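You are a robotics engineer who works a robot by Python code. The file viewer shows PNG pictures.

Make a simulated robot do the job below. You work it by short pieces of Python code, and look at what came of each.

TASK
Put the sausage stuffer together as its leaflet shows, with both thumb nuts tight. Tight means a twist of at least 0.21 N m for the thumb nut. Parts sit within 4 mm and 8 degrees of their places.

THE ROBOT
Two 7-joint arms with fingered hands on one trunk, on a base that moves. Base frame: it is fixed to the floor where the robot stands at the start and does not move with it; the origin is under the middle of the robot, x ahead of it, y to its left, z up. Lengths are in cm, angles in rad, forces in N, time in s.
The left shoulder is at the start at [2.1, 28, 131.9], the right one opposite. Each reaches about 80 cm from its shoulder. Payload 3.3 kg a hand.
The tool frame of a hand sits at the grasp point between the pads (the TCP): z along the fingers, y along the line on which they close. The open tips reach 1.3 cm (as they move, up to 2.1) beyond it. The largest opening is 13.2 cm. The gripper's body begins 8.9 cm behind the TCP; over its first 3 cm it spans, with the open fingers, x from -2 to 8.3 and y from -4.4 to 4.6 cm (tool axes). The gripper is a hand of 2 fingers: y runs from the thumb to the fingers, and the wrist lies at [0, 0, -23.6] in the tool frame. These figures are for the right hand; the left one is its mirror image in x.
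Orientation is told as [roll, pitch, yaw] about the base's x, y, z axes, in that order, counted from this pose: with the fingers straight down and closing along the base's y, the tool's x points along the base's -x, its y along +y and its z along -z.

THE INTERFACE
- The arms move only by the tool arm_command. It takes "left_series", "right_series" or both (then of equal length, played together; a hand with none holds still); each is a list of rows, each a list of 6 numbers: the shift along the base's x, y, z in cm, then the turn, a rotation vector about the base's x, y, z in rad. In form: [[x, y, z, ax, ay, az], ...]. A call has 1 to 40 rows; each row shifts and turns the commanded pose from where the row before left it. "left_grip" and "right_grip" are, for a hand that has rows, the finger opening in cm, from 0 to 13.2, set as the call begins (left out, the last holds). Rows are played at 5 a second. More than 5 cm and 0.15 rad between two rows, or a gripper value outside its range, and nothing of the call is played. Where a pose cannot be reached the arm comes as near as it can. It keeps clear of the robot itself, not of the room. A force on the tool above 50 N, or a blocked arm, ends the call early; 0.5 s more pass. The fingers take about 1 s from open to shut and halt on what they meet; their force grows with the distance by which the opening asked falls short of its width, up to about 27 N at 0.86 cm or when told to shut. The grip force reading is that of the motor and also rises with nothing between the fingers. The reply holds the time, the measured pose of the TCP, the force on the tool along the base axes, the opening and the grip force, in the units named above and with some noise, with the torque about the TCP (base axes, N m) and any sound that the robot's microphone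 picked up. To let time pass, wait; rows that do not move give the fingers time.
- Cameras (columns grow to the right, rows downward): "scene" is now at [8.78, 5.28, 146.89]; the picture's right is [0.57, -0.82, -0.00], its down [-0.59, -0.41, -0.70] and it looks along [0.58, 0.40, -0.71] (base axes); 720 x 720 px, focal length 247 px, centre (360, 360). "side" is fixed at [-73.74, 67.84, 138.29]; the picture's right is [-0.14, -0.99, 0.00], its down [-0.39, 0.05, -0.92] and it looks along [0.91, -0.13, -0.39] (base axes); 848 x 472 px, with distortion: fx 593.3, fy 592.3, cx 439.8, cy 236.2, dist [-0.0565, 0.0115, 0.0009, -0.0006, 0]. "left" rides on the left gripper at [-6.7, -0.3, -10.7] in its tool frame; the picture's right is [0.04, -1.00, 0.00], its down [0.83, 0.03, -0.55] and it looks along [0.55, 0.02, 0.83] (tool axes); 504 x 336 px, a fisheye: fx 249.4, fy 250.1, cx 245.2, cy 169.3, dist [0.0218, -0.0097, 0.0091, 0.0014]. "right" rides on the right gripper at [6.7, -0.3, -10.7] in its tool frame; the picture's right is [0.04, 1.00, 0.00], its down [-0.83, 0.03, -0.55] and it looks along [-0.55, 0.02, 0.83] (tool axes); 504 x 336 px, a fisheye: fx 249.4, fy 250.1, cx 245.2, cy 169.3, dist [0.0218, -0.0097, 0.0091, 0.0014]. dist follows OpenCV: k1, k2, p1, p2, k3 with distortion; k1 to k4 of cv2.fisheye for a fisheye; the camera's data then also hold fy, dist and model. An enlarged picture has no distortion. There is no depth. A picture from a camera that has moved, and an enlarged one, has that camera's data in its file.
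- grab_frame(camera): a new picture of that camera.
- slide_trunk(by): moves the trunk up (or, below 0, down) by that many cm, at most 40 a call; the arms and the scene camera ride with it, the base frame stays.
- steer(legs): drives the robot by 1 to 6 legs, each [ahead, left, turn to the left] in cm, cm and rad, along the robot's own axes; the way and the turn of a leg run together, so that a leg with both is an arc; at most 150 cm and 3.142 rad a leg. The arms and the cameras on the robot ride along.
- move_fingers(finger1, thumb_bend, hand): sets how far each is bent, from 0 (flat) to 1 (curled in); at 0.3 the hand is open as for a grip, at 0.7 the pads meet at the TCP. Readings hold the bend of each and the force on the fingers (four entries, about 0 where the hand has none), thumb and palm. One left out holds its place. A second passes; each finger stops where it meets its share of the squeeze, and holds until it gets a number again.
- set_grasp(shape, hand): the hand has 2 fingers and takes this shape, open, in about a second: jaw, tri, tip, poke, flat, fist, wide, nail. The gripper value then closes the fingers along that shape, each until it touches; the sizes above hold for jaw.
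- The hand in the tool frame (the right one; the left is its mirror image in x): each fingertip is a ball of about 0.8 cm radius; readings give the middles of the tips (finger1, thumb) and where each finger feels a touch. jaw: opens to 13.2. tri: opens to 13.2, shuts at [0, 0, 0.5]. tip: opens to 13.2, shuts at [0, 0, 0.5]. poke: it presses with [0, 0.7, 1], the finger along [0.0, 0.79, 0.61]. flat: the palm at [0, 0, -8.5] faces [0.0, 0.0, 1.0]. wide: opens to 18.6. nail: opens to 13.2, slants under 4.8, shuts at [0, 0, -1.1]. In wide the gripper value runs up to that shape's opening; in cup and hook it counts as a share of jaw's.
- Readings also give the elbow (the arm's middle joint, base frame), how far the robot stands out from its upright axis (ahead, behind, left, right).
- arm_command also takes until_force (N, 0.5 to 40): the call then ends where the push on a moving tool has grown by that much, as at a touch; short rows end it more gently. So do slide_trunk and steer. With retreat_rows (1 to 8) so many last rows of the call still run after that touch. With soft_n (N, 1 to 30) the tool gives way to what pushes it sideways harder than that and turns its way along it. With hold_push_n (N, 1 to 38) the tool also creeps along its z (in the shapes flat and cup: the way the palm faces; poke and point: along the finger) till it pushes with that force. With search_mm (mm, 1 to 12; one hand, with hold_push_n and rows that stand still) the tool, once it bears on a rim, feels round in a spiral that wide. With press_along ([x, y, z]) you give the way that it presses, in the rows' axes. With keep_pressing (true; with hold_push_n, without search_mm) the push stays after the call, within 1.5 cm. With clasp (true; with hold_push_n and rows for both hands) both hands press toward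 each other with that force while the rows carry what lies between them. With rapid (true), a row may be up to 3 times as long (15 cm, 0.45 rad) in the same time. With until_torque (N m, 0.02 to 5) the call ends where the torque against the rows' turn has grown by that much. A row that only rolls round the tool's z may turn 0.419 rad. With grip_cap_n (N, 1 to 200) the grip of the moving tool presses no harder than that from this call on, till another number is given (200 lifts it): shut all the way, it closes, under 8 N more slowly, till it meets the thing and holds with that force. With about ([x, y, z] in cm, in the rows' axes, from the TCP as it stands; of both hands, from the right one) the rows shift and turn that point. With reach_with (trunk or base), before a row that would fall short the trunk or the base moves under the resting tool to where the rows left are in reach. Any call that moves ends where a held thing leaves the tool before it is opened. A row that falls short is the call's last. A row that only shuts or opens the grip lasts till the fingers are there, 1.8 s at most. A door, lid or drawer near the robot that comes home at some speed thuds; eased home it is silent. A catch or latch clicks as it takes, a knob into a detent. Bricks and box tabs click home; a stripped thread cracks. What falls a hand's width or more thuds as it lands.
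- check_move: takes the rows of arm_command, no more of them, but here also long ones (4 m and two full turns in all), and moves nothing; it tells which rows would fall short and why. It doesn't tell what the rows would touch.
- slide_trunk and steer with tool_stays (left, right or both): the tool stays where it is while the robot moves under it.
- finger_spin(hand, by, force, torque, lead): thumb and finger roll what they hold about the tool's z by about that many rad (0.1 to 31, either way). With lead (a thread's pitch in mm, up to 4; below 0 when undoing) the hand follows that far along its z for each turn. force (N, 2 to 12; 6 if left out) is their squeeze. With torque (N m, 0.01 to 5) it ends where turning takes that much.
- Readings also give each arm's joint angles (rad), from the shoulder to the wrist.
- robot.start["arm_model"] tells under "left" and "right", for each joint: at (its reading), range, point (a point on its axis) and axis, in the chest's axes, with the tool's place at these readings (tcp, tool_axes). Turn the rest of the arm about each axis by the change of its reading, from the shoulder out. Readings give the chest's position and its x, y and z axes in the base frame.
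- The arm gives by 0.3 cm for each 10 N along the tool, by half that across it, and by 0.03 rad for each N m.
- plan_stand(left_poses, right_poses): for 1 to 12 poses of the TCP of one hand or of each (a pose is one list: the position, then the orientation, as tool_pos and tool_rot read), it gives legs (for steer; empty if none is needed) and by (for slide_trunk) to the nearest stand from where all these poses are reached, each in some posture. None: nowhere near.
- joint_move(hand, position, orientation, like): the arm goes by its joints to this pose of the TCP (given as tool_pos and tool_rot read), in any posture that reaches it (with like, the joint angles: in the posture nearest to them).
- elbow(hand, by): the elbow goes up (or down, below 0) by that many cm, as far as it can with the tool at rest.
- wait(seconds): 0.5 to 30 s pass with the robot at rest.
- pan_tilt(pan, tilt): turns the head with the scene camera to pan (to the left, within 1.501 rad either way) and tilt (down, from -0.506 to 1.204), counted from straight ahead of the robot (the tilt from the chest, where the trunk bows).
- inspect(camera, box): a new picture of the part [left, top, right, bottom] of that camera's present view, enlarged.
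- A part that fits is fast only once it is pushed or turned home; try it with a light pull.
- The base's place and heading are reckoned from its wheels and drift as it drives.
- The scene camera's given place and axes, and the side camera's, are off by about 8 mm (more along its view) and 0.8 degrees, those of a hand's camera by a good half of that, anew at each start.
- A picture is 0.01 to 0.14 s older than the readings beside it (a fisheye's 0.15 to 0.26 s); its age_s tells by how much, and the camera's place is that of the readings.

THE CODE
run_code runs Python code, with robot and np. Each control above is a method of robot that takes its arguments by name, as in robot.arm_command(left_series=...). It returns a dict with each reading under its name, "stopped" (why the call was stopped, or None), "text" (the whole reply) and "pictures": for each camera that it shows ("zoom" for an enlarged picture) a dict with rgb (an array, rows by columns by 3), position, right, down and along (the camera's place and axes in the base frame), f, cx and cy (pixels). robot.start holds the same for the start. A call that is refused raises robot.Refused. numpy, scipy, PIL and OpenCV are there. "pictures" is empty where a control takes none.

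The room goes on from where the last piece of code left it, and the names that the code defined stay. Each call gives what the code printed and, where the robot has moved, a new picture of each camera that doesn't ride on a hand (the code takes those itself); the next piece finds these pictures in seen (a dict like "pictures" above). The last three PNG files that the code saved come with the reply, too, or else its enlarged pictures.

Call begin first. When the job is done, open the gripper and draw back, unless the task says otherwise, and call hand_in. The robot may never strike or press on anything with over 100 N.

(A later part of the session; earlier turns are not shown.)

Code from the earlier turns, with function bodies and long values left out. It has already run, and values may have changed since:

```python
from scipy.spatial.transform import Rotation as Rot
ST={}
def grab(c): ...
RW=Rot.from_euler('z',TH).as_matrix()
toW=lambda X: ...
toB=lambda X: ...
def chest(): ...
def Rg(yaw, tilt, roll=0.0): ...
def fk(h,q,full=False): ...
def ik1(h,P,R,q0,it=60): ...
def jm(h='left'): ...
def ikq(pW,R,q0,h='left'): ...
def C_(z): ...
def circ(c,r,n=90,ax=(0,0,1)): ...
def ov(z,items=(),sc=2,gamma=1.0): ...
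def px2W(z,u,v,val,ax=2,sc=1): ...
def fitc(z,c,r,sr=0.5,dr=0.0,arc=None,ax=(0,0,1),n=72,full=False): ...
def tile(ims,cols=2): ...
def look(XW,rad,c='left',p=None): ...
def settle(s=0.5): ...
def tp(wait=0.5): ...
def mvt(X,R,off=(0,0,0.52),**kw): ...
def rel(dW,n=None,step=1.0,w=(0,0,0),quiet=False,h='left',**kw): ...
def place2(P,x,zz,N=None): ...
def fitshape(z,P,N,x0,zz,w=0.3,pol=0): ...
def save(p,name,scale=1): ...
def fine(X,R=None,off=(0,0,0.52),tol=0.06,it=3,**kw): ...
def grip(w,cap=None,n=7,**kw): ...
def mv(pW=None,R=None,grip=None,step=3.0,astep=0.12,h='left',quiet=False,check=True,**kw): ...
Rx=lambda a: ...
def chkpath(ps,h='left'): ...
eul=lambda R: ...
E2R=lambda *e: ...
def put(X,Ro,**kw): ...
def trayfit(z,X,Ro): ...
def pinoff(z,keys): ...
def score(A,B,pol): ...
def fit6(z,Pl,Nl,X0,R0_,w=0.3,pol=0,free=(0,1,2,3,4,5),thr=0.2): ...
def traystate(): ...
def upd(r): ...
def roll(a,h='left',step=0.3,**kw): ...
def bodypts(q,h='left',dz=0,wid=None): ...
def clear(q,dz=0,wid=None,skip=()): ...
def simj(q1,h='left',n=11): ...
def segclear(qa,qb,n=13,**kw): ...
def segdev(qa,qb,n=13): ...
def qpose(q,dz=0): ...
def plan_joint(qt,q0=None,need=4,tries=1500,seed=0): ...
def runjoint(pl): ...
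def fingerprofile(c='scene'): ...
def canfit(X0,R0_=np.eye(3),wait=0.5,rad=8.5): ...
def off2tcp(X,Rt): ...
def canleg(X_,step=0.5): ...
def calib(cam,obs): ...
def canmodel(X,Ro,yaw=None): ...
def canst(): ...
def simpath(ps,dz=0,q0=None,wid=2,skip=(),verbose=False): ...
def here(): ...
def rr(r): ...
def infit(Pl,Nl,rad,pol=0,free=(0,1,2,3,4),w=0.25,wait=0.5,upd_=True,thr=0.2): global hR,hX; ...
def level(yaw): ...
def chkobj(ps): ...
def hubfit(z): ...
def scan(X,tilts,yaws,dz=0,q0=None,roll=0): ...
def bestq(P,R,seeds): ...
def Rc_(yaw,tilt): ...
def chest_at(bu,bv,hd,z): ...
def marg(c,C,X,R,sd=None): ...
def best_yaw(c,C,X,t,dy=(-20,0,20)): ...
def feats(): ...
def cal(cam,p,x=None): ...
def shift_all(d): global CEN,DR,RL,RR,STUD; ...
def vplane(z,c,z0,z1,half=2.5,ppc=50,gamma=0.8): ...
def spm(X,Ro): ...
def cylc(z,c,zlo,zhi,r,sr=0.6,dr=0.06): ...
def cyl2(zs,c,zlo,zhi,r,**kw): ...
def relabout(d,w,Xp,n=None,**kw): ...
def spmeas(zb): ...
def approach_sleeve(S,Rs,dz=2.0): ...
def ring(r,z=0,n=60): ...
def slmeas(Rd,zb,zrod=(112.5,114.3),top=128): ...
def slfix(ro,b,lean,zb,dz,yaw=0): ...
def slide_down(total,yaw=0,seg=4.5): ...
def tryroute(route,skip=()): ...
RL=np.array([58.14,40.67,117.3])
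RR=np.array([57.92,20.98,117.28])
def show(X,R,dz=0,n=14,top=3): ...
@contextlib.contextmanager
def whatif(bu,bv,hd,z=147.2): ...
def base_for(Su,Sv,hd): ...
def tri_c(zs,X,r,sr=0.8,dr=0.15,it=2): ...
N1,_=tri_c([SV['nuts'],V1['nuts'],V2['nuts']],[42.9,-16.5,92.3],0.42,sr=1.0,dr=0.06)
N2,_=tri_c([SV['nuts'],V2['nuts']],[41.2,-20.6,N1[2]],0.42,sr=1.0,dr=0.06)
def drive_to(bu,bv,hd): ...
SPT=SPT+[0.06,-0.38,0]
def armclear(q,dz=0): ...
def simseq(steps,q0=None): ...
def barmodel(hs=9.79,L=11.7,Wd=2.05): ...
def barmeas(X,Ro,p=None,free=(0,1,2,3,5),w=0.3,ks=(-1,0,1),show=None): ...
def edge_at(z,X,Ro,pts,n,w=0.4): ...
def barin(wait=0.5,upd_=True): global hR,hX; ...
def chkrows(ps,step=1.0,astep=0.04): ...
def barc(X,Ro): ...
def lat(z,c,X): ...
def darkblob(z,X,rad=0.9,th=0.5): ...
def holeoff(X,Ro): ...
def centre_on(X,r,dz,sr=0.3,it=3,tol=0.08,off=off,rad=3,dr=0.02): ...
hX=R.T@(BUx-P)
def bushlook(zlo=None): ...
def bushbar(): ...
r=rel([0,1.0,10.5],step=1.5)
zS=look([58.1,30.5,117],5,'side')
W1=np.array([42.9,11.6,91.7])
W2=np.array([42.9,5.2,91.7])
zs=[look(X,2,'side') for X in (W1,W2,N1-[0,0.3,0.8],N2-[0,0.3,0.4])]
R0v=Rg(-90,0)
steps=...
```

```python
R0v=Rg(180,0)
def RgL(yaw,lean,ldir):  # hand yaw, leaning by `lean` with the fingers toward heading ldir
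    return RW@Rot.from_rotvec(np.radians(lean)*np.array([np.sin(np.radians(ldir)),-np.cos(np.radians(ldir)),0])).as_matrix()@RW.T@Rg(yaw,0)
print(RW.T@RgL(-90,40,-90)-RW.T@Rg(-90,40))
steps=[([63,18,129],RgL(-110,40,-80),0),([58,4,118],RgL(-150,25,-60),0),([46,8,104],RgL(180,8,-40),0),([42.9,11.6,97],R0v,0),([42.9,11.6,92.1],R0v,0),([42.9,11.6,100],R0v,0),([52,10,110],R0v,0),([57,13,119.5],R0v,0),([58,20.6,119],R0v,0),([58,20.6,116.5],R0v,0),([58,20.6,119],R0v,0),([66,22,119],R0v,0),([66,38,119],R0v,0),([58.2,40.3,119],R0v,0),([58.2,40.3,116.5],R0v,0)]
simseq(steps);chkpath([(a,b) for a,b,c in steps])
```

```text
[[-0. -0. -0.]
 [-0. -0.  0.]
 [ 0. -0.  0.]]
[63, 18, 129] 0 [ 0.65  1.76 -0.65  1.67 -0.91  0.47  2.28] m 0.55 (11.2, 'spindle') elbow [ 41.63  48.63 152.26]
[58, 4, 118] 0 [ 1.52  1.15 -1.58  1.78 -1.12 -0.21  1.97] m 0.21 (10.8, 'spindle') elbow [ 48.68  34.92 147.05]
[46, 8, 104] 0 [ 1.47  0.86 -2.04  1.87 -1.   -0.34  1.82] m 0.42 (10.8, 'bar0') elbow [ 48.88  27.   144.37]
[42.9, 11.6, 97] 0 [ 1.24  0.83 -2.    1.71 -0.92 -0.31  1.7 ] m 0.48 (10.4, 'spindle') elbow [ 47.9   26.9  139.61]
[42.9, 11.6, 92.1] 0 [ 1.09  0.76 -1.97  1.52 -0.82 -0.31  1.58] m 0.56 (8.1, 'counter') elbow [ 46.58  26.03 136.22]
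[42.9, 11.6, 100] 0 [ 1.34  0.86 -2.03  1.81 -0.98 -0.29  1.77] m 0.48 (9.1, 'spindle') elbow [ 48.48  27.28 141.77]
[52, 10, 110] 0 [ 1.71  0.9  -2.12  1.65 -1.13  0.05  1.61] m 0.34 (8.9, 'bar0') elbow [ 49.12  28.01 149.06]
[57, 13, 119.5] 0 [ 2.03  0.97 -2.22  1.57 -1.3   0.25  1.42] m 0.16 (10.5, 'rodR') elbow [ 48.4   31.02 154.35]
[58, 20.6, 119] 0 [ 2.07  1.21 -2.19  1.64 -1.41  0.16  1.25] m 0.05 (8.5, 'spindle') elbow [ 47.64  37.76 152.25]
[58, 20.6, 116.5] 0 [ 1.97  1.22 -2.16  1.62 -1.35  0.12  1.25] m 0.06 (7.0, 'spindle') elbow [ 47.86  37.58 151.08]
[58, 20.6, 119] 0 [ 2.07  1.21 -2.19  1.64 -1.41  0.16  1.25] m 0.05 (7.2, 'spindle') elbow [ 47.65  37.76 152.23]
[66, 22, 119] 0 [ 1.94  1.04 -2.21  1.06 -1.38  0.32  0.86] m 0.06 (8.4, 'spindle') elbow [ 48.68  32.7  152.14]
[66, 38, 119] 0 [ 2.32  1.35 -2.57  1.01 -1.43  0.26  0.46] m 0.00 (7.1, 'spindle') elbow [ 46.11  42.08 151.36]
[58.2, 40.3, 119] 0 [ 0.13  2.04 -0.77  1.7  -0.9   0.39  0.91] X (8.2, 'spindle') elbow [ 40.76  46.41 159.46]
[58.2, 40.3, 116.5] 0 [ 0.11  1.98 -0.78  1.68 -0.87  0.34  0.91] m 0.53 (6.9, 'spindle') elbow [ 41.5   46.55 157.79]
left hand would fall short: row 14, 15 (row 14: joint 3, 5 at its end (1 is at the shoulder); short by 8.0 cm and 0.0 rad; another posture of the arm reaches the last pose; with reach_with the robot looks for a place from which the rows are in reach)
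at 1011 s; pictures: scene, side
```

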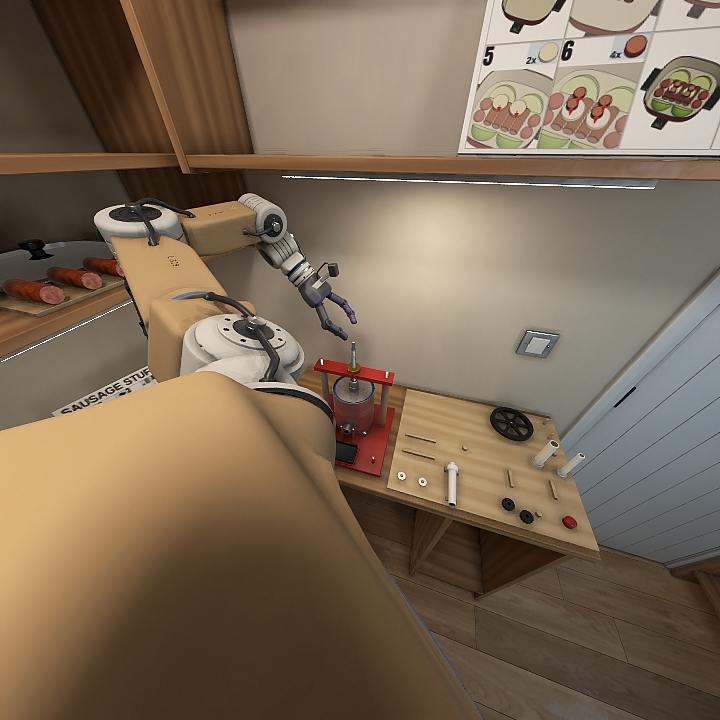

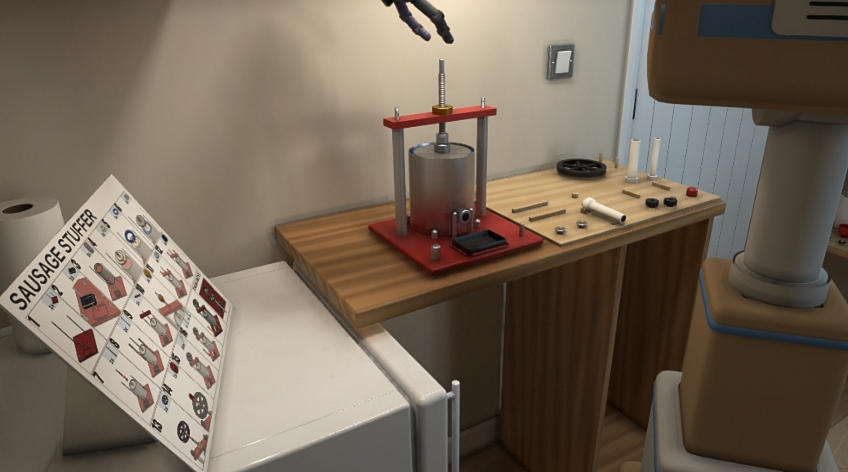

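```python
def simfrom(q0,X0,R0_,steps):
    q=np.array(q0,float);c,C=chest();X0=np.array(X0,float)
    for X1,R1,d1 in steps:
        w=Rot.from_matrix(R1@R0_.T).as_rotvec();mm=9;cl=(99,'');ee=0
        for s_ in np.linspace(0,1,7)[1:]:
            X=X0+(np.array(X1)-X0)*s_;R=Rot.from_rotvec(w*s_).as_matrix()@R0_
            q,e,m=ik1('left',C.T@(toB(X)-c-[0,0,d1]),C.T@R,q,it=22);mm=min(mm,m);ee=max(ee,e);cl=min(cl,armclear(q,d1))
        print(X1,q,'m %.2f'%mm if ee<0.004 else 'X',cl,'elbow',toW(c+[0,0,d1]+C@fk('left',q,True)[2][3]).round(0))
        X0,R0_=np.array(X1,float),R1
    return q
for S in [(20,12,-0.8),(18,8,-0.8)]:
  st=base_for(*S)
  with whatif(*st,z=147.6):
    print(S,np.round(st,1))
    qs=[1.1,0.76,-1.9,1.5,-0.8,-0.3,1.5]
    simfrom(qs,[41,-21,92.5],R0v,[([41,-21,92.5],R0v,0),([43,-17,92.5],R0v,0),([43,-17,100],R0v,0),([42.9,5,100],R0v,0),([42.9,11.6,100],R0v,0),([42.9,11.6,92],R0v,0),([42.9,11.6,100],R0v,0),([55,8,104],R0v,0),([58,12,119],R0v,0),([58,20.6,119],R0v,0),([58,20.6,116.5],R0v,0),([58,20.6,119],R0v,0),([49,22,119],R0v,0),([49,39,119],R0v,0),([58.2,40.3,119],R0v,0),([58.2,40.3,116.5],R0v,0)])
```

```text
(20, 12, -0.8) [-1.1 -6.2 -0.8]
[41, -21, 92.5] [ 1.16  0.18 -2.    0.94 -0.94 -0.05  1.63] m 0.51 (8.5, 'counter') elbow [ 40.  -5. 135.]
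[43, -17, 92.5] [ 1.16  0.34 -1.99  1.11 -0.91 -0.11  1.61] m 0.53 (8.5, 'counter') elbow [ 43.  -1. 136.]
[43, -17, 100] [ 1.39  0.43 -2.05  1.42 -1.   -0.08  1.82] m 0.47 (9.8, 'counter') elbow [ 46.  -1. 142.]
[42.9, 5, 100] [ 1.23  1.17 -1.99  2.01 -0.93 -0.41  1.53] m 0.47 (14.6, 'spindle') elbow [ 47.  21. 142.]
[42.9, 11.6, 100] [ 1.12  1.4  -1.96  2.06 -0.82 -0.42  1.3 ] m 0.46 (11.1, 'bar0') elbow [ 45.  27. 144.]
[42.9, 11.6, 92] [ 0.88  1.21 -1.97  1.77 -0.55 -0.4   1.19] m 0.50 (8.0, 'counter') elbow [ 45.  24. 139.]
[42.9, 11.6, 100] [ 1.06  1.4  -1.89  2.05 -0.84 -0.42  1.3 ] m 0.46 (8.9, 'bar0') elbow [ 45.  27. 143.]
[55, 8, 104] [ 1.45  1.27 -2.01  1.65 -1.02 -0.07  1.17] m 0.45 (7.0, 'bar0') elbow [ 47.  23. 145.]
[58, 12, 119] [ 2.38  1.39 -2.46  1.69 -1.47  0.12  1.05] m 0.00 (7.6, 'bar0') elbow [ 45.  27. 151.]
[58, 20.6, 119] [-0.06  2.03 -0.52  1.74 -0.93  0.37  0.97] X (8.5, 'spindle') elbow [ 41.  28. 159.]
[58, 20.6, 116.5] [-0.12  1.99 -0.51  1.72 -0.88  0.32  0.98] m 0.53 (7.0, 'spindle') elbow [ 42.  28. 158.]
[58, 20.6, 119] [-0.07  2.04 -0.53  1.74 -0.91  0.37  0.98] m 0.52 (7.2, 'spindle') elbow [ 41.  28. 160.]
[49, 22, 119] [ 0.43  2.12 -0.94  2.15 -0.94  0.19  1.07] m 0.36 (8.5, 'spindle') elbow [ 36.  33. 161.]
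[49, 39, 119] [ 0.72  2.23 -1.47  1.7  -0.89  0.4   0.45] m 0.34 (8.0, 'spindle') elbow [ 31.  36. 160.]
[58.2, 40.3, 119] [ 0.29  1.97 -1.17  1.19 -0.88  0.65  0.37] m 0.38 (8.4, 'spindle') elbow [ 39.  32. 157.]
[58.2, 40.3, 116.5] [ 0.31  1.92 -1.21  1.18 -0.83  0.62  0.38] m 0.60 (6.9, 'spindle') elbow [ 39.  33. 155.]
(18, 8, -0.8) [ -3.1 -10.2  -0.8]
[41, -21, 92.5] [ 1.16  0.34 -1.99  1.11 -0.91 -0.11  1.61] m 0.53 (8.5, 'counter') elbow [ 41.  -5. 136.]
[43, -17, 92.5] [ 1.16  0.48 -1.98  1.22 -0.89 -0.15  1.56] m 0.56 (8.5, 'counter') elbow [ 43.  -2. 136.]
[43, -17, 100] [ 1.38  0.57 -2.04  1.52 -0.99 -0.12  1.75] m 0.47 (9.8, 'counter') elbow [ 45.  -1. 142.]
[42.9, 5, 100] [ 1.19  1.31 -1.97  1.98 -0.88 -0.37  1.35] m 0.48 (15.3, 'bar0') elbow [ 44.  21. 143.]
[42.9, 11.6, 100] [ 1.1   1.51 -1.97  1.98 -0.76 -0.33  1.13] m 0.53 (11.1, 'bar0') elbow [ 41.  26. 145.]
[42.9, 11.6, 92] [ 0.84  1.29 -1.97  1.7  -0.48 -0.3   1.07] m 0.57 (8.0, 'counter') elbow [ 43.  22. 140.]
[42.9, 11.6, 100] [ 1.01  1.51 -1.88  1.98 -0.76 -0.34  1.13] m 0.53 (9.3, 'counter') elbow [ 41.  26. 145.]
[55, 8, 104] [ 1.38  1.34 -1.93  1.55 -1.02 -0.03  1.01] m 0.44 (7.0, 'bar0') elbow [ 44.  21. 145.]
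[58, 12, 119] [ 2.51  1.44 -2.57  1.54 -1.47  0.11  0.85] X (7.6, 'bar0') elbow [ 42.  24. 151.]
[58, 20.6, 119] [-0.07  2.02 -0.6   1.57 -0.9   0.45  0.83] X (8.5, 'spindle') elbow [ 39.  25. 159.]
[58, 20.6, 116.5] [-0.11  1.97 -0.59  1.55 -0.87  0.41  0.83] m 0.55 (7.0, 'spindle') elbow [ 40.  25. 157.]
[58, 20.6, 119] [-0.07  2.02 -0.6   1.57 -0.89  0.45  0.83] m 0.54 (7.2, 'spindle') elbow [ 39.  25. 159.]
[49, 22, 119] [ 0.47  2.13 -1.05  1.99 -0.92  0.26  0.9 ] m 0.43 (8.5, 'spindle') elbow [ 33.  30. 160.]
[49, 39, 119] [ 0.68  2.15 -1.51  1.45 -0.88  0.52  0.31] m 0.39 (8.0, 'spindle') elbow [ 31.  32. 158.]
[58.2, 40.3, 119] [-0.02  1.84 -1.04  0.81 -0.84  0.89  0.24] m 0.47 (8.4, 'spindle') elbow [ 40.  27. 153.]
[58.2, 40.3, 116.5] [-0.04  1.79 -1.02  0.79 -0.81  0.85  0.26] m 0.63 (6.9, 'spindle') elbow [ 40.  27. 152.]
at 1011 s; pictures: none, as the robot has not moved
```

```python
rel([0,0,1.5],step=1.5)
drive_to(-3.1,-10.3,-0.8)
upd(robot.pan_tilt(pan=1.3,tilt=0.7))
qt,e,m=ikq([52,20.6,123],R0v,[0.4,2.1,-1.0,1.9,-0.9,0.3,0.9]);print(qt,e,m)
pl=plan_joint(qt,need=3);print(pl)
if pl:
    q0=np.array(ST['left_joint angles'])
    for q in pl: print('leg',segdev(q0,q),segclear(q0,q),qpose(q)[0]);q0=q
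```

```text
t 1011.2 W [ 57.74  31.53 131.27] roll,tilt,yaw [ -0.23  42.   -90.01] F [0.7 0.3 0.1] M [ 0.01 -0.03 -0.01] w 5.8 gf 0.0 stop: None
[[17.67264176733575, -15.427808027504927, 0.0], [0.0, 0.0, 0.06799999999999995]]
None [ -3.13 -10.69   0.  ] -0.8029999999999999
t 1014.0 W [ 56.05  12.02 131.15] roll,tilt,yaw [ -0.46  41.83 -86.17] F [-1.   1.   0.6] M [ 0.   -0.04  0.04] w 5.8 gf 0.1 stop: None
shoulder [ 18.46   7.43 147.73]
[ 0.34  2.18 -0.87  1.9  -0.96  0.4   0.9 ] 1.0362512235865886e-15 0.38068331925686927
best clearance 1.7
None
at 1015 s; pictures: scene, side
```

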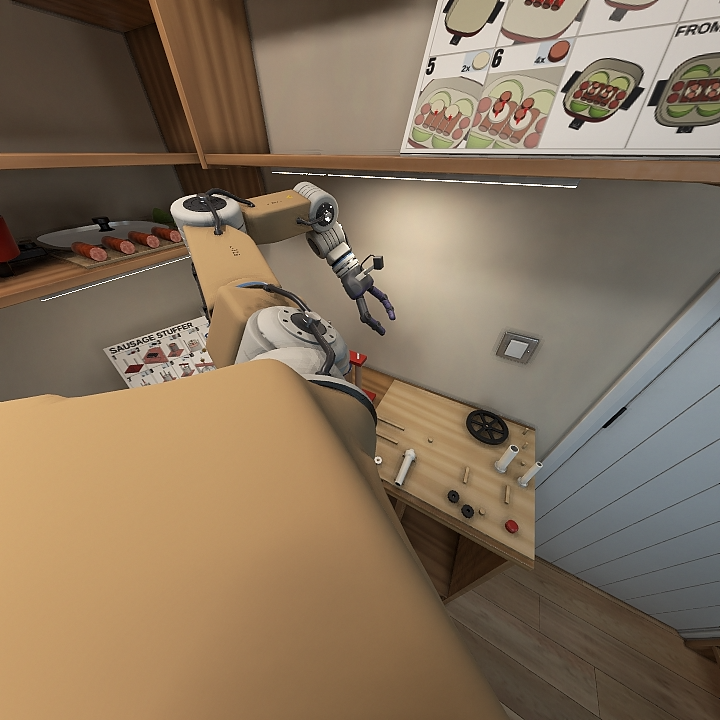

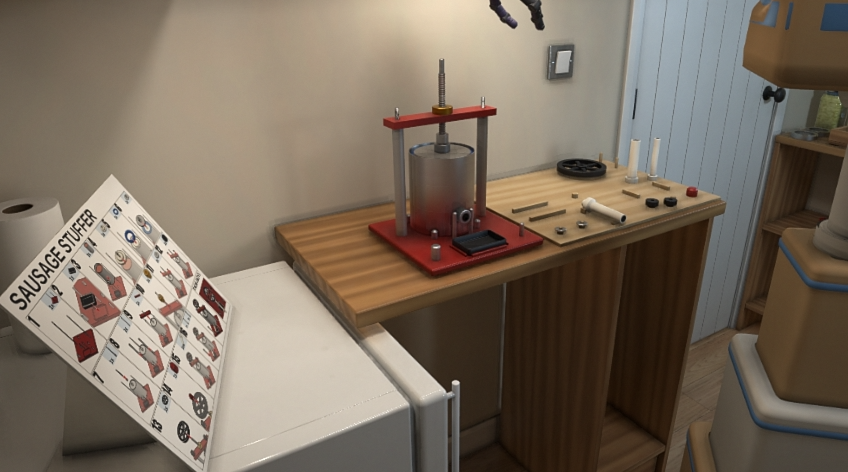

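```python
steps=[([50,13,123],RgL(-110,30,-75),0),([50,17,122],RgL(-150,12,-60),0),([53,19,121.5],R0v,0),([58,20.6,121],R0v,0)]
simseq(steps)
ok=chkrows([(a,b) for a,b,c in steps],step=2,astep=0.1)
if ok:
    for a,b,c in steps: mv(a,b,step=2,astep=0.1,grip=4.0);jm();print(clear(ST['left_joint angles']))
    P,R=tp(0.6);z=look(RR,2.5);c=fitc(z,RR,0.29,sr=0.9);print(c,c[0]-RR)
    z2=look(SPT,2.5);p=grab('left')
    save(tile([ov(z,[circ(c[0],0.29),RR],sc=1.5),ov(p,[RR,SPT,RL],sc=1.8)],2),'a.png')
```

```text
[50, 13, 123] 0 [ 1.2   2.22 -1.41  2.04 -0.9   0.43  2.01] m 0.35 (13.2, 'spindle') elbow [ 26.64  34.84 153.66]
[50, 17, 122] 0 [ 0.8   2.19 -1.14  2.09 -0.95  0.28  1.43] m 0.36 (13.3, 'spindle') elbow [ 29.87  31.93 158.81]
[53, 19, 121.5] 0 [ 0.26  2.13 -0.8   1.88 -0.94  0.37  0.94] m 0.40 (12.2, 'spindle') elbow [ 35.92  26.39 161.51]
[58, 20.6, 121] 0 [ 0.01  2.07 -0.66  1.59 -0.91  0.49  0.82] m 0.45 (10.0, 'spindle') elbow [ 38.89  24.18 160.23]
23 rows: every row is in reach
t 1016.8 W [ 50.19  13.08 123.03] roll,tilt,yaw [  18.39   24.47 -114.19] F [-0.8 -0.4  0. ] M [-0.   -0.03  0.  ] w 4.12 gf 0.1 stop: None
q [ 1.24  2.22 -1.42  2.03 -0.93  0.43  1.99] margin [1.73 0.34 1.15 0.48 0.54 1.57 1.01] elbow [ 26.4   35.08 153.45] chest z 147.63
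(10.1, 'bar0')
t 1018.9 W [ 49.92  17.06 122.16] roll,tilt,yaw [  12.32   -0.06 -149.89] F [ 0.3 -0.1 -0.7] M [ 0.01 -0.01  0.01] w 4.11 gf 0.1 stop: None
q [ 0.97  2.16 -1.18  2.1  -1.08  0.25  1.41] margin [2.   0.4  1.39 0.41 0.39 1.76 1.59] elbow [ 29.4   33.37 156.78] chest z 147.78
(8.4, 'bar0')
t 1020.5 W [ 53.15  18.91 121.28] roll,tilt,yaw [  0.23  -0.11 179.75] F [0.6 0.4 0.3] M [-0.01  0.03  0.  ] w 4.2 gf 0.1 stop: None
q [ 0.55  2.   -0.84  1.86 -1.22  0.28  0.86] margin [1.7  0.57 1.72 0.65 0.24 1.73 2.14] elbow [ 35.69  29.09 157.35] chest z 147.91
(4.3, 'shelf')
t 1021.5 W [ 57.73  20.66 121.04] roll,tilt,yaw [  -0.4     0.06 -179.62] F [0.6 0.1 0.5] M [-0.04 -0.05  0.03] w 4.2 gf 0.0 stop: None
q [ 0.28  1.93 -0.64  1.56 -1.23  0.34  0.7 ] margin [1.43 0.64 1.92 0.95 0.23 1.67 2.3 ] elbow [ 38.46  26.84 156.53] chest z 147.9
(2.5, 'shelf')
(array([ 57.21,  20.71, 117.28]), 0.29, 18) [-0.77  0.11  0.  ]
at 1022 s; pictures: scene, side, a.png
```

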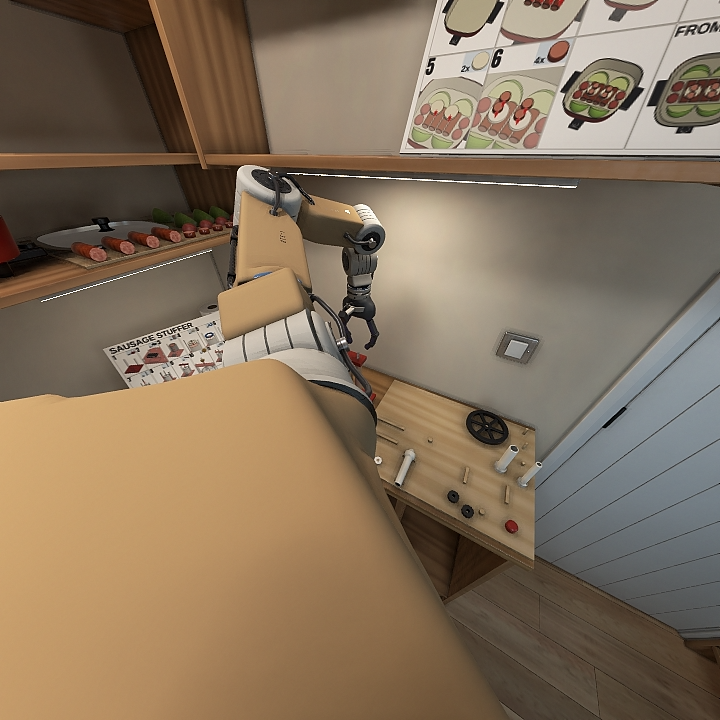

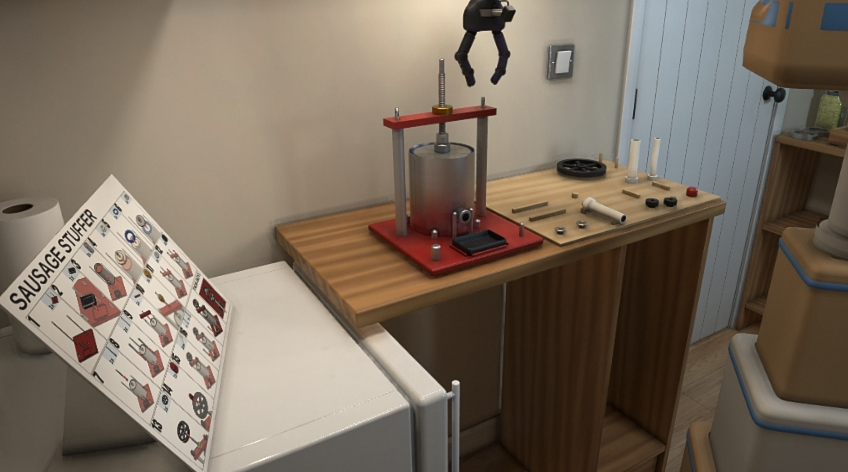

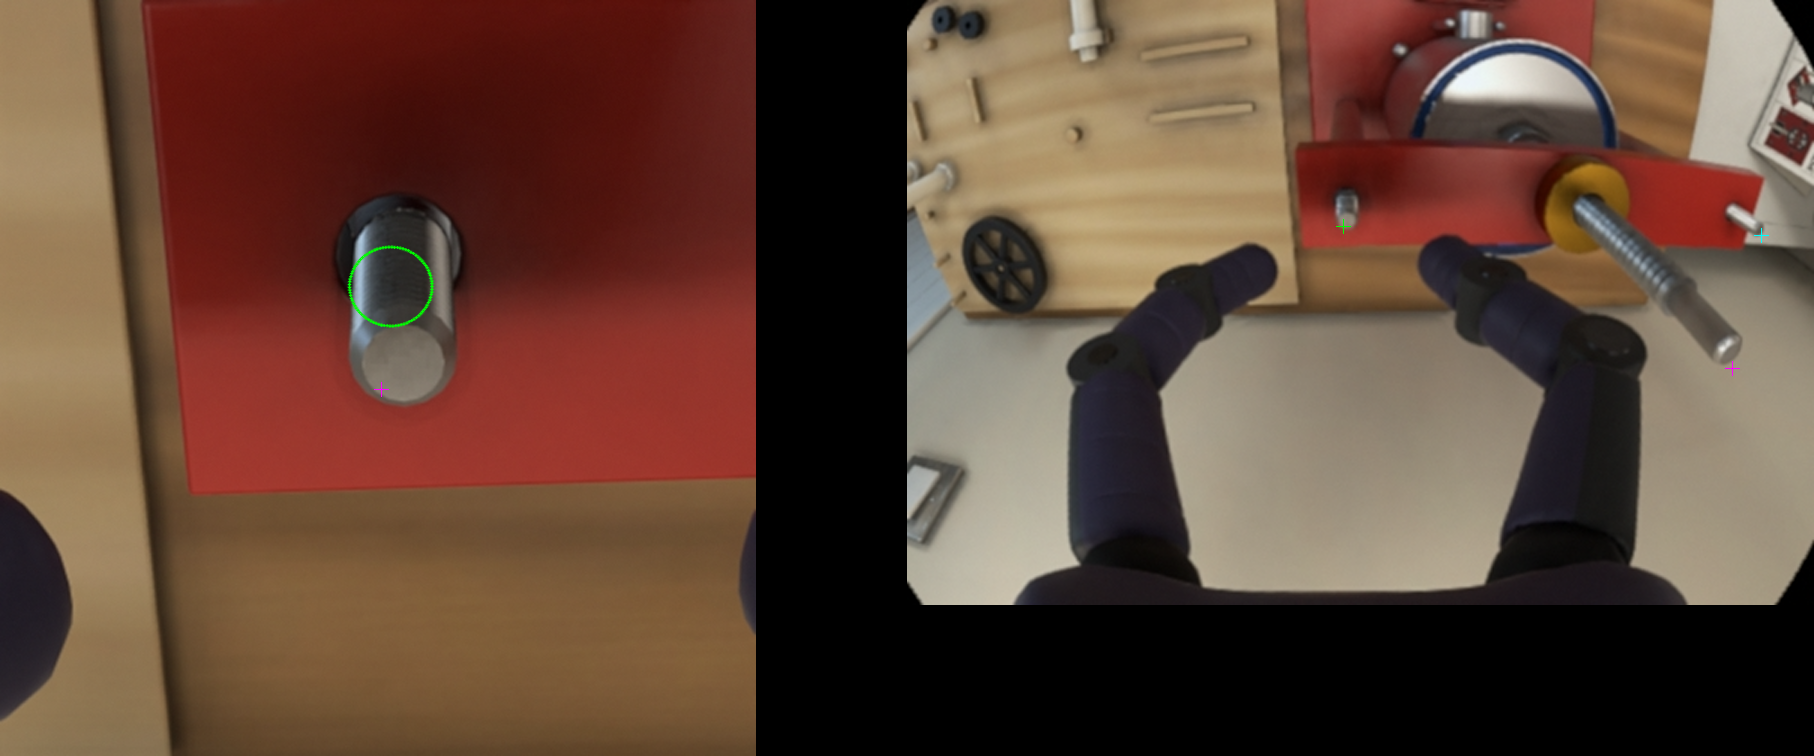

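```python
c=fitc(z,px2W(z,403,362,117.28,sc=1.5),0.29,sr=0.1,dr=0.03);print(c,c[0]-RR)
d=(c[0]-RR);shift_all(d[:2]);SPT=SPT+[d[0],d[1],0]
for nm in ('N1','N2','W1','W2'): globals()[nm]=globals()[nm]+[d[0],d[1],0]
steps=[([49,20.6,120],R0v,0),([44.5,20,110],R0v,0),([43,15,102],R0v,0),([42.8,11.7,97],R0v,0)]
simseq(steps)
ok=chkrows([(a,b) for a,b,c in steps],step=2,astep=0.1)
if ok:
    for a,b,c in steps: mv(a,b,step=2,astep=0.1);jm();print(clear(ST['left_joint angles']))
    P,R=tp(0.6);p=grab('left');zw1=look(W1,2.5,'left',p);zw2=look(W2,2.5,'left',p)
    cw=[fitc(z,np.r_[X[:2],91.75],0.445,sr=0.6,dr=0.04) for z,X in ((zw1,W1),(zw2,W2))];print(cw)
    save(tile([ov(z,[circ(c[0],c[1]),circ(c[0],1.15)],sc=1.6) for z,c in zip((zw1,zw2),cw)],2),'a.png')
```

```text
(array([ 57.79,  20.77, 117.28]), 0.293, 71) [-0.19  0.17  0.  ]
[49, 20.6, 120] 0 [ 0.48  2.15 -1.03  2.03 -0.94  0.26  0.93] m 0.41 (10.1, 'spindle') elbow [ 33.39  28.87 161.06]
[44.5, 20, 110] 0 [ 0.65  1.96 -1.44  2.1  -0.77 -0.07  0.94] m 0.41 (10.7, 'bar0') elbow [ 35.2   30.31 155.03]
[43, 15, 102] 0 [ 0.64  1.66 -1.56  2.02 -0.69 -0.28  1.03] m 0.42 (9.2, 'bar0') elbow [ 39.59  27.59 147.92]
[42.8, 11.7, 97] 0 [ 0.62  1.46 -1.59  1.89 -0.65 -0.35  1.06] m 0.51 (9.7, 'bar0') elbow [ 41.48  24.7  143.04]
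19 rows: every row is in reach
t 1023.6 W [ 49.23  20.79 120.  ] roll,tilt,yaw [ -0.06  -0.   179.86] F [ 0.7  0.6 -0.1] M [ 0.02  0.01 -0.01] w 4.2 gf 0.0 stop: None
q [ 0.6   2.12 -1.05  2.02 -1.04  0.25  0.9 ] margin [1.75 0.44 1.52 0.49 0.42 1.76 2.1 ] elbow [ 33.14  29.93 159.61] chest z 147.74
(6.8, 'bar1')
t 1025.1 W [ 44.49  19.84 109.91] roll,tilt,yaw [ -0.06   0.11 179.86] F [ 0.4 -0.9  0.6] M [ 0.05  0.01 -0.01] w 4.2 gf 0.1 stop: None
q [ 0.61  1.98 -1.42  2.13 -0.75 -0.07  0.95] margin [1.76 0.59 1.15 0.39 0.71 1.94 2.05] elbow [ 35.15  30.07 155.44] chest z 147.74
(8.5, 'can')
t 1026.8 W [ 42.88  15.01 102.08] roll,tilt,yaw [  0.4   -0.06 179.98] F [-0.6  0.7 -0.2] M [-0.01  0.02  0.02] w 4.2 gf 0.0 stop: None
q [ 0.55  1.69 -1.49  2.05 -0.66 -0.28  1.03] margin [1.7  0.88 1.08 0.46 0.81 1.72 1.97] elbow [ 39.62  27.28 148.84] chest z 147.74
(6.6, 'counter')
t 1028.8 W [42.76 11.75 97.  ] roll,tilt,yaw [ -0.23  -0.11 179.92] F [ 0.8 -0.1 -0.1] M [0.   0.03 0.01] w 4.2 gf 0.1 stop: None
q [ 0.53  1.47 -1.48  1.91 -0.67 -0.37  1.07] margin [1.68 1.1  1.08 0.6  0.8  1.64 1.94] elbow [ 41.05  24.92 143.15] chest z 147.72
(1.5, 'counter')
[(array([42.49, 11.75, 91.75]), 0.447, 72), (array([42.36,  5.79, 91.75]), 0.447, 72)]
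at 1029 s; pictures: scene, side, a.png
```

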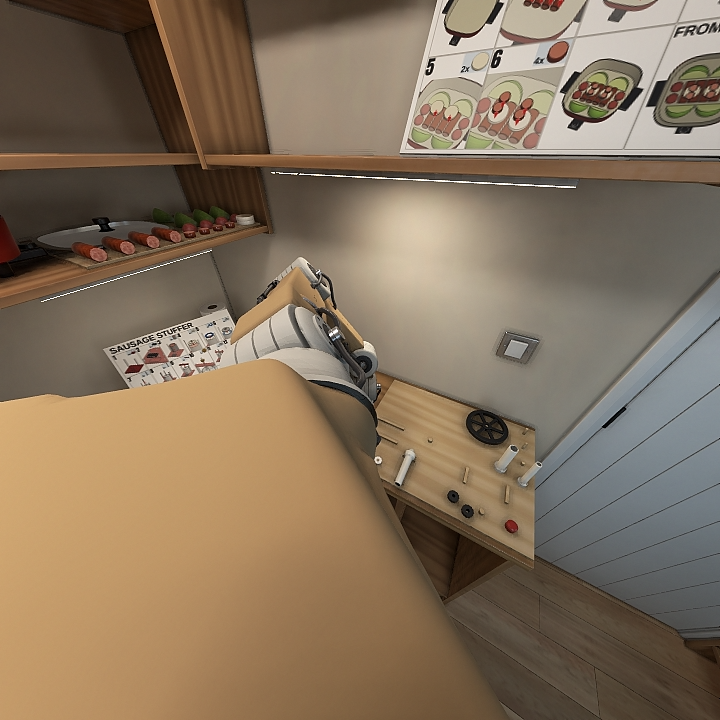

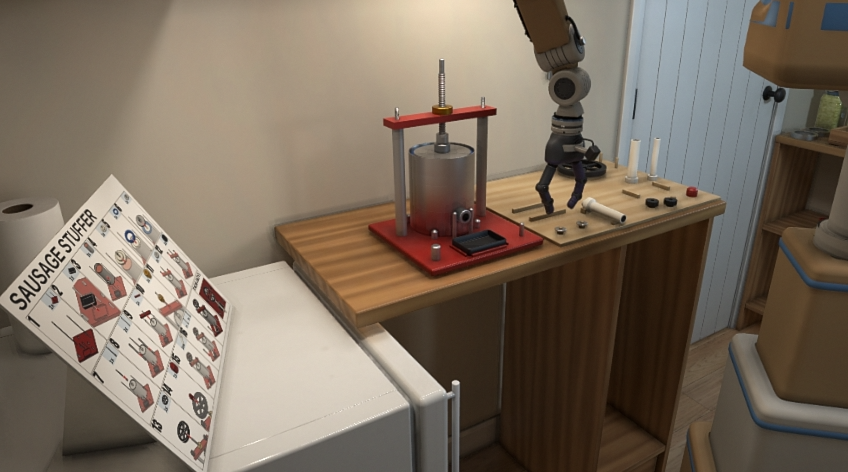

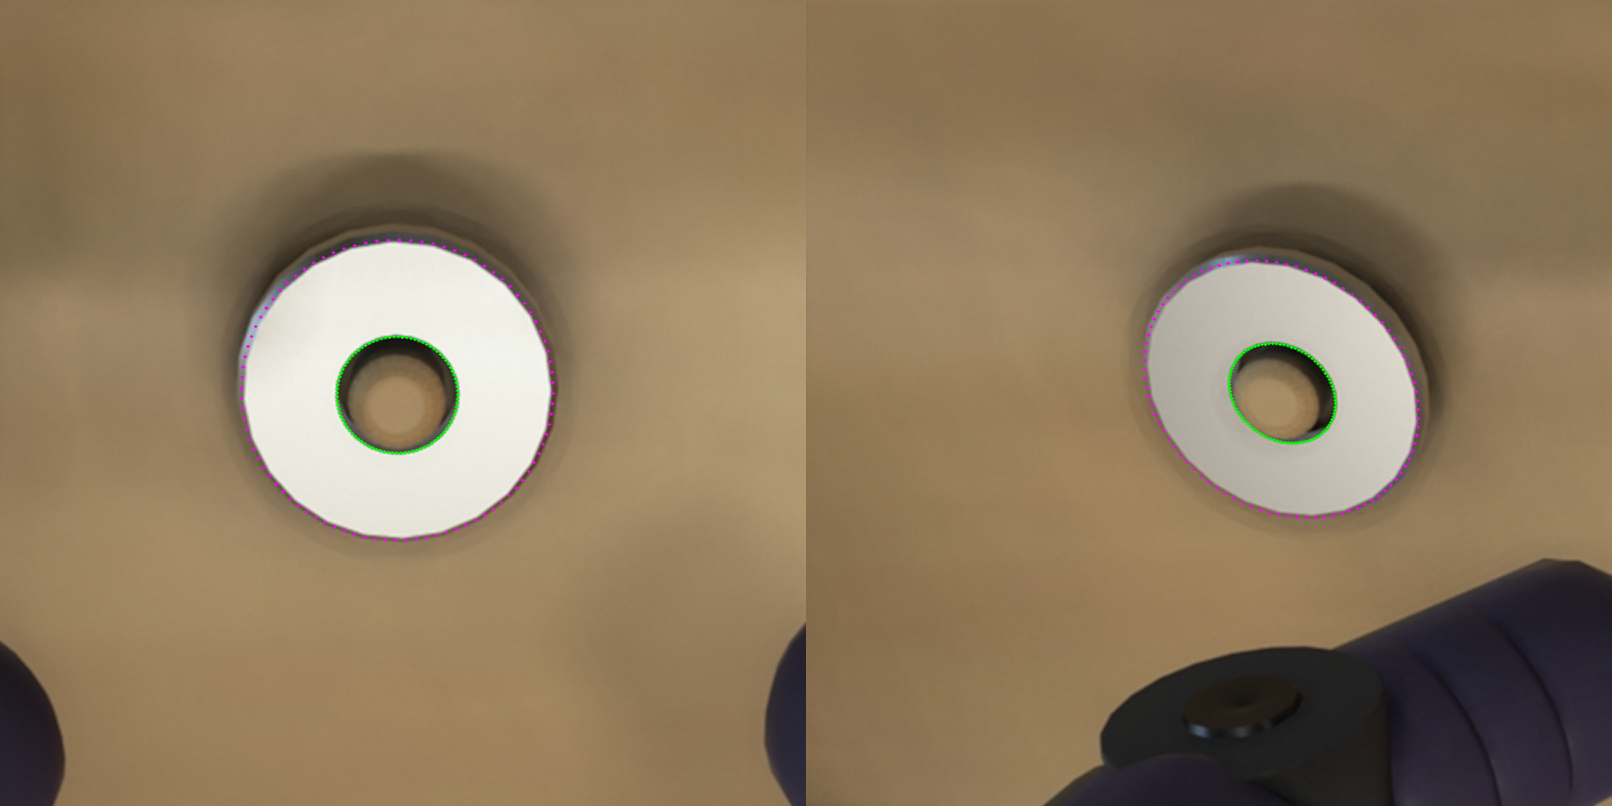

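```python
W1=cw[0][0];W2=cw[1][0]
offv=np.array([0.02,-0.04,0.47])
mvt(W1+[0,0,1.0],R0v,off=offv,step=1.0,grip=3.6)
W1,z,P,R=centre_on(W1,0.447,-0.45,off=offv,rad=2.5)
r=rel([0,0,-1.0],step=0.1,until_force=2.0)
P,R=tp(0.6);print('F',toW(ST['left_mean force']),'pad z',(P+R@offv),ST['left_fingertips'])
z=look(W1,2.5);c=fitc(z,W1,0.447,sr=0.3,dr=0.03);print(c)
zs=look(W1,2,'side')
save(tile([ov(z,[circ(c[0],c[1]),P+R@offv],sc=1.6),vplane(zs,W1,89.5,94,half=3,ppc=170)],2),'a.png')
```

```text
t 1030.6 W [42.61 11.69 93.31] roll,tilt,yaw [ -0.23  -0.11 179.92] F [ 0.2 -0.8  1.1] M [ 0.    0.01 -0.02] w 3.56 gf 0.0 stop: None
   (array([42.57, 11.7 , 91.75]), 0.453, 72) d [-0.12 -0.09 -0.65]
   (array([42.57, 11.66, 91.75]), 0.451, 72) d [0.13 0.02 0.08]
   (array([42.54, 11.63, 91.75]), 0.454, 72) d [-0.05  0.02 -0.05]
t 1035.2 W [42.47 11.42 92.31] roll,tilt,yaw [ -0.23  -0.11 179.92] F [1.5 0.3 1.7] M [-0.03 -0.04 -0.01] w 3.62 gf 0.1 stop: stopped in row 6 (left hand): the force on the tool changed by as much as was asked; the commanded pose now lies on the row's line, as far along as the tool got
F [0.68 0.29 1.19] pad z [42.54 11.45 91.73] [[0.02, 2.67, 0.54], [0.04, -2.51, 0.51]]
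(array([42.44, 11.51, 91.75]), 0.452, 72)
at 1036 s; pictures: scene, side, a.png
```

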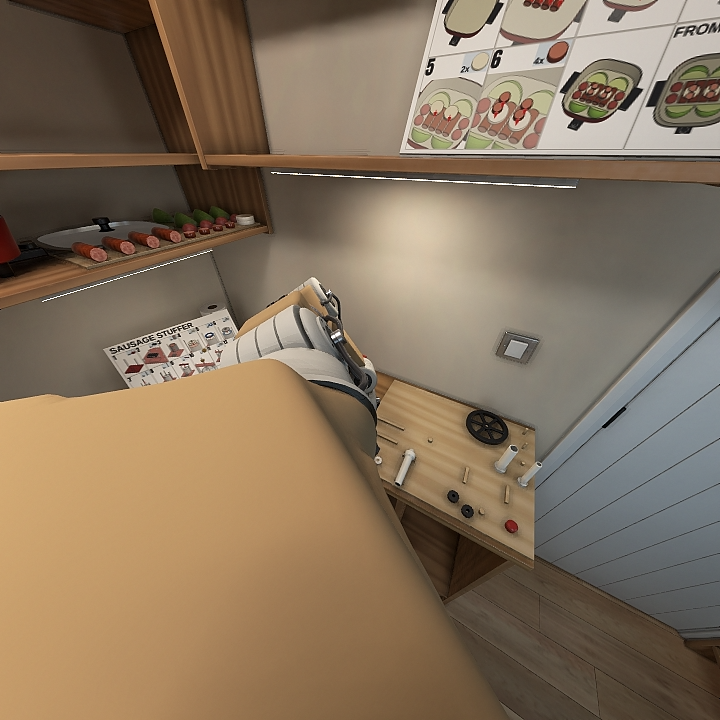

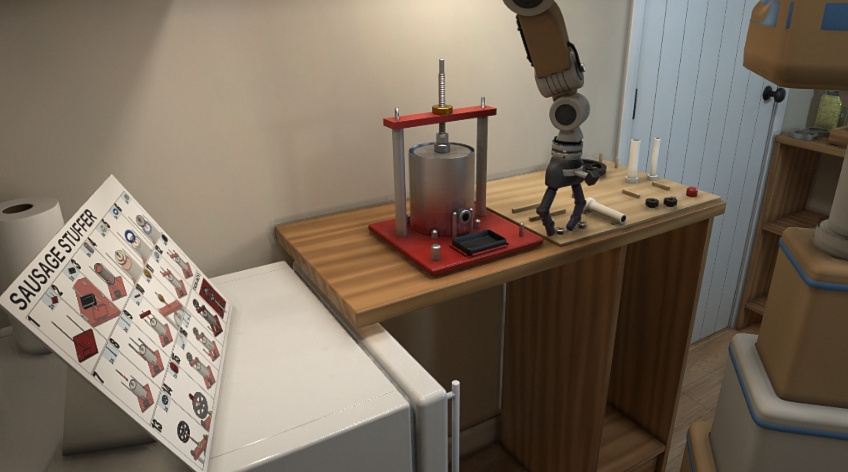

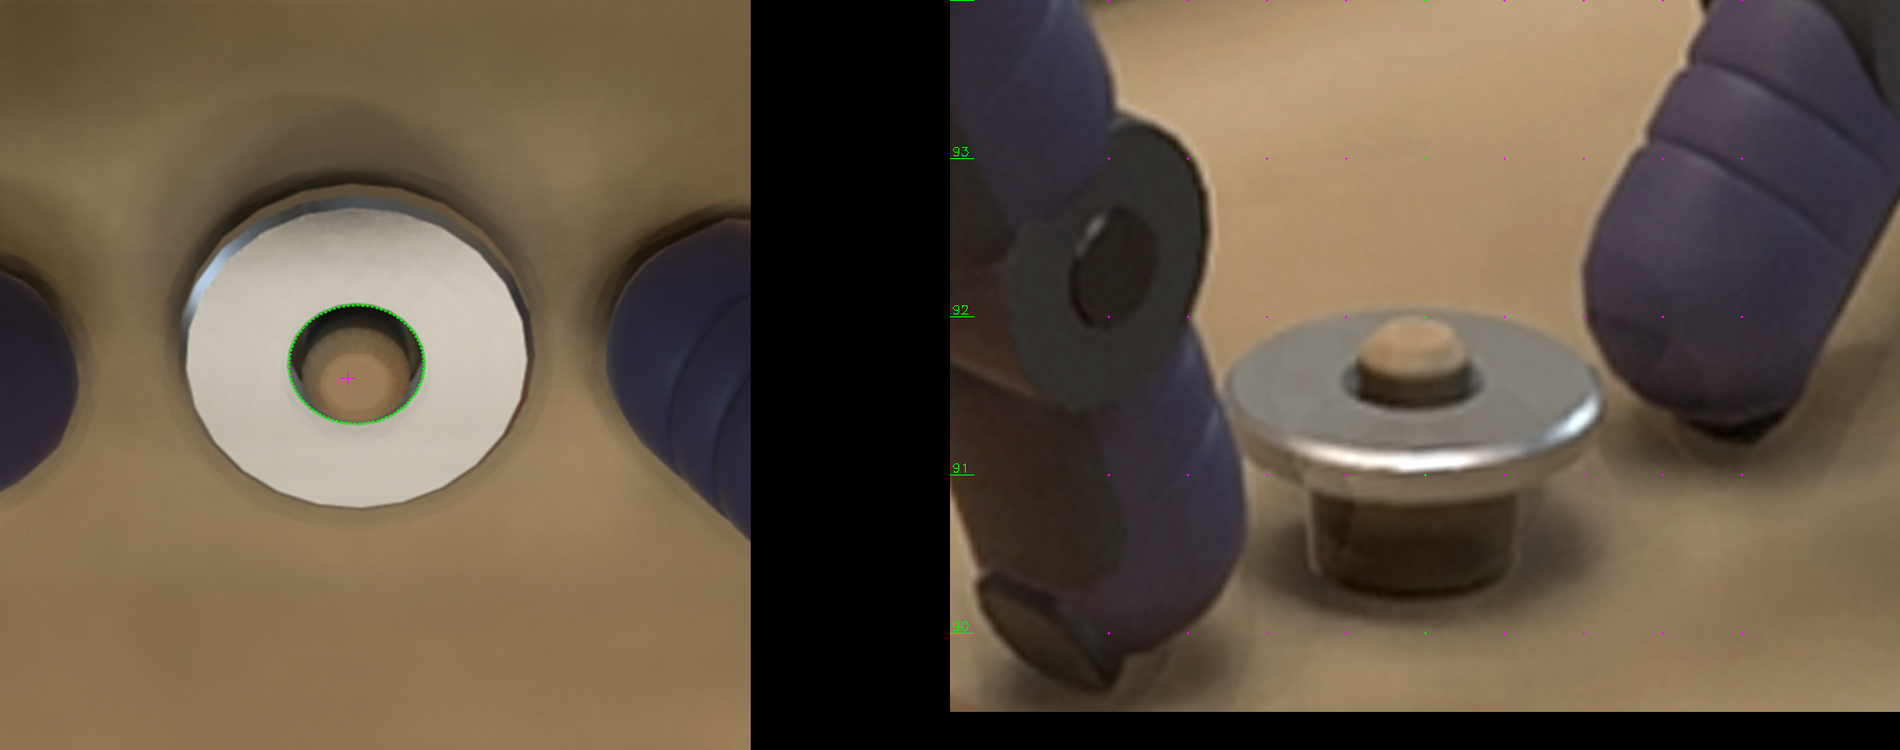

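```python
rel([-0.14,0.05,0.06],n=2,quiet=True)
P,R=tp(0.6);zt=(P+R@offv)[2];print('pad z',zt,'F',toW(ST['left_mean force']))
W1=np.r_[W1[:2],91.86];z=look(W1,2.5);c=fitc(z,W1,0.447,sr=0.3,dr=0.03);W1=c[0];print(c,'d',W1-(P+R@offv))
grip(2.8,n=4);grip(0,cap=6,n=10);print(ST.get('left_touch'))
P,R=tp(0.5);hX=R.T@(W1-P);hR=R.T@np.eye(3)
p1,n1=ring(0.447);p2,n2=ring(1.125);WP=np.r_[p1,p2];WN=np.r_[n1,n2]
z0,X,Ro=infit(WP,WN,2.5,free=(0,1),w=0.15,thr=0.1);print([Ro.T@(P+R@np.array(t)-X) for t in ST['left_touch']])
rel([0,0,1.2],step=0.2,until_force=3)
z1,X,Ro=infit(WP,WN,2.5,free=(0,1,3,4),w=0.15,thr=0.1)
zs=look(X,2,'side')
save(tile([ov(z1,[circ(X,0.447,ax=Ro[:,2]),circ(X,1.125,ax=Ro[:,2])],sc=1.6),vplane(zs,X,90,94.7,half=3,ppc=170)],2),'a.png')
```

```text
pad z 91.99096537061777 F [-0.   -0.22 -0.35]
(array([42.46, 11.66, 91.86]), 0.451, 72) d [-0.06 -0.06 -0.13]
t 1038.5 W [42.58 11.67 92.41] roll,tilt,yaw [ -0.23  -0.11 179.92] F [-0.3 -0.3  0.4] M [-0.01  0.01 -0.01] w 2.8 gf 0.1 stop: None
  fingers [0.1, 0.0, 0.0, 0.0, 0.0, 0.0] [[-0.01, 2.2, 0.5], [0.07, -2.36, 0.44]]
t 1041.1 W [42.58 11.67 92.41] roll,tilt,yaw [ -0.23  -0.11 179.92] F [-0.3 -0.4  0.6] M [-0.01  0.02  0.  ] w 1.98 gf 5.7 stop: None
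  fingers [4.9, 0.1, 0.0, 0.0, 4.8, 0.1] [[-0.01, 1.73, 0.44], [-0.03, -1.76, 0.56]]
[[-0.04, 1.18, 0.51], [0.13, -1.13, 0.48]]
1042.1 obj [42.38 11.64 91.86] [-0. -0.  0.] 66 / 120 in hand [-0.13  0.04  0.6 ] F [-0.2 -0.5  1.5] [[-0.07, 1.24, 0.53], [0.12, -1.09, 0.51]]
[array([ 0.05, -1.2 ,  0.07]), array([0.25, 1.12, 0.1 ])]
t 1043.7 W [42.49 11.68 93.62] roll,tilt,yaw [ -0.34  -0.11 179.92] F [ 0.1 -0.  -0.5] M [0.03 0.01 0.02] w 1.98 gf 6.2 stop: None
1044.2 obj [42.42 11.52 92.97] [-0.68 -1.74  0.05] 107 / 120 in hand [-0.12  0.04  0.6 ] F [-0.6 -0.4 -0.4] [[-0.04, 1.1, 0.52], [0.1, -1.19, 0.45]]
at 1044 s; pictures: scene, side, a.png
```

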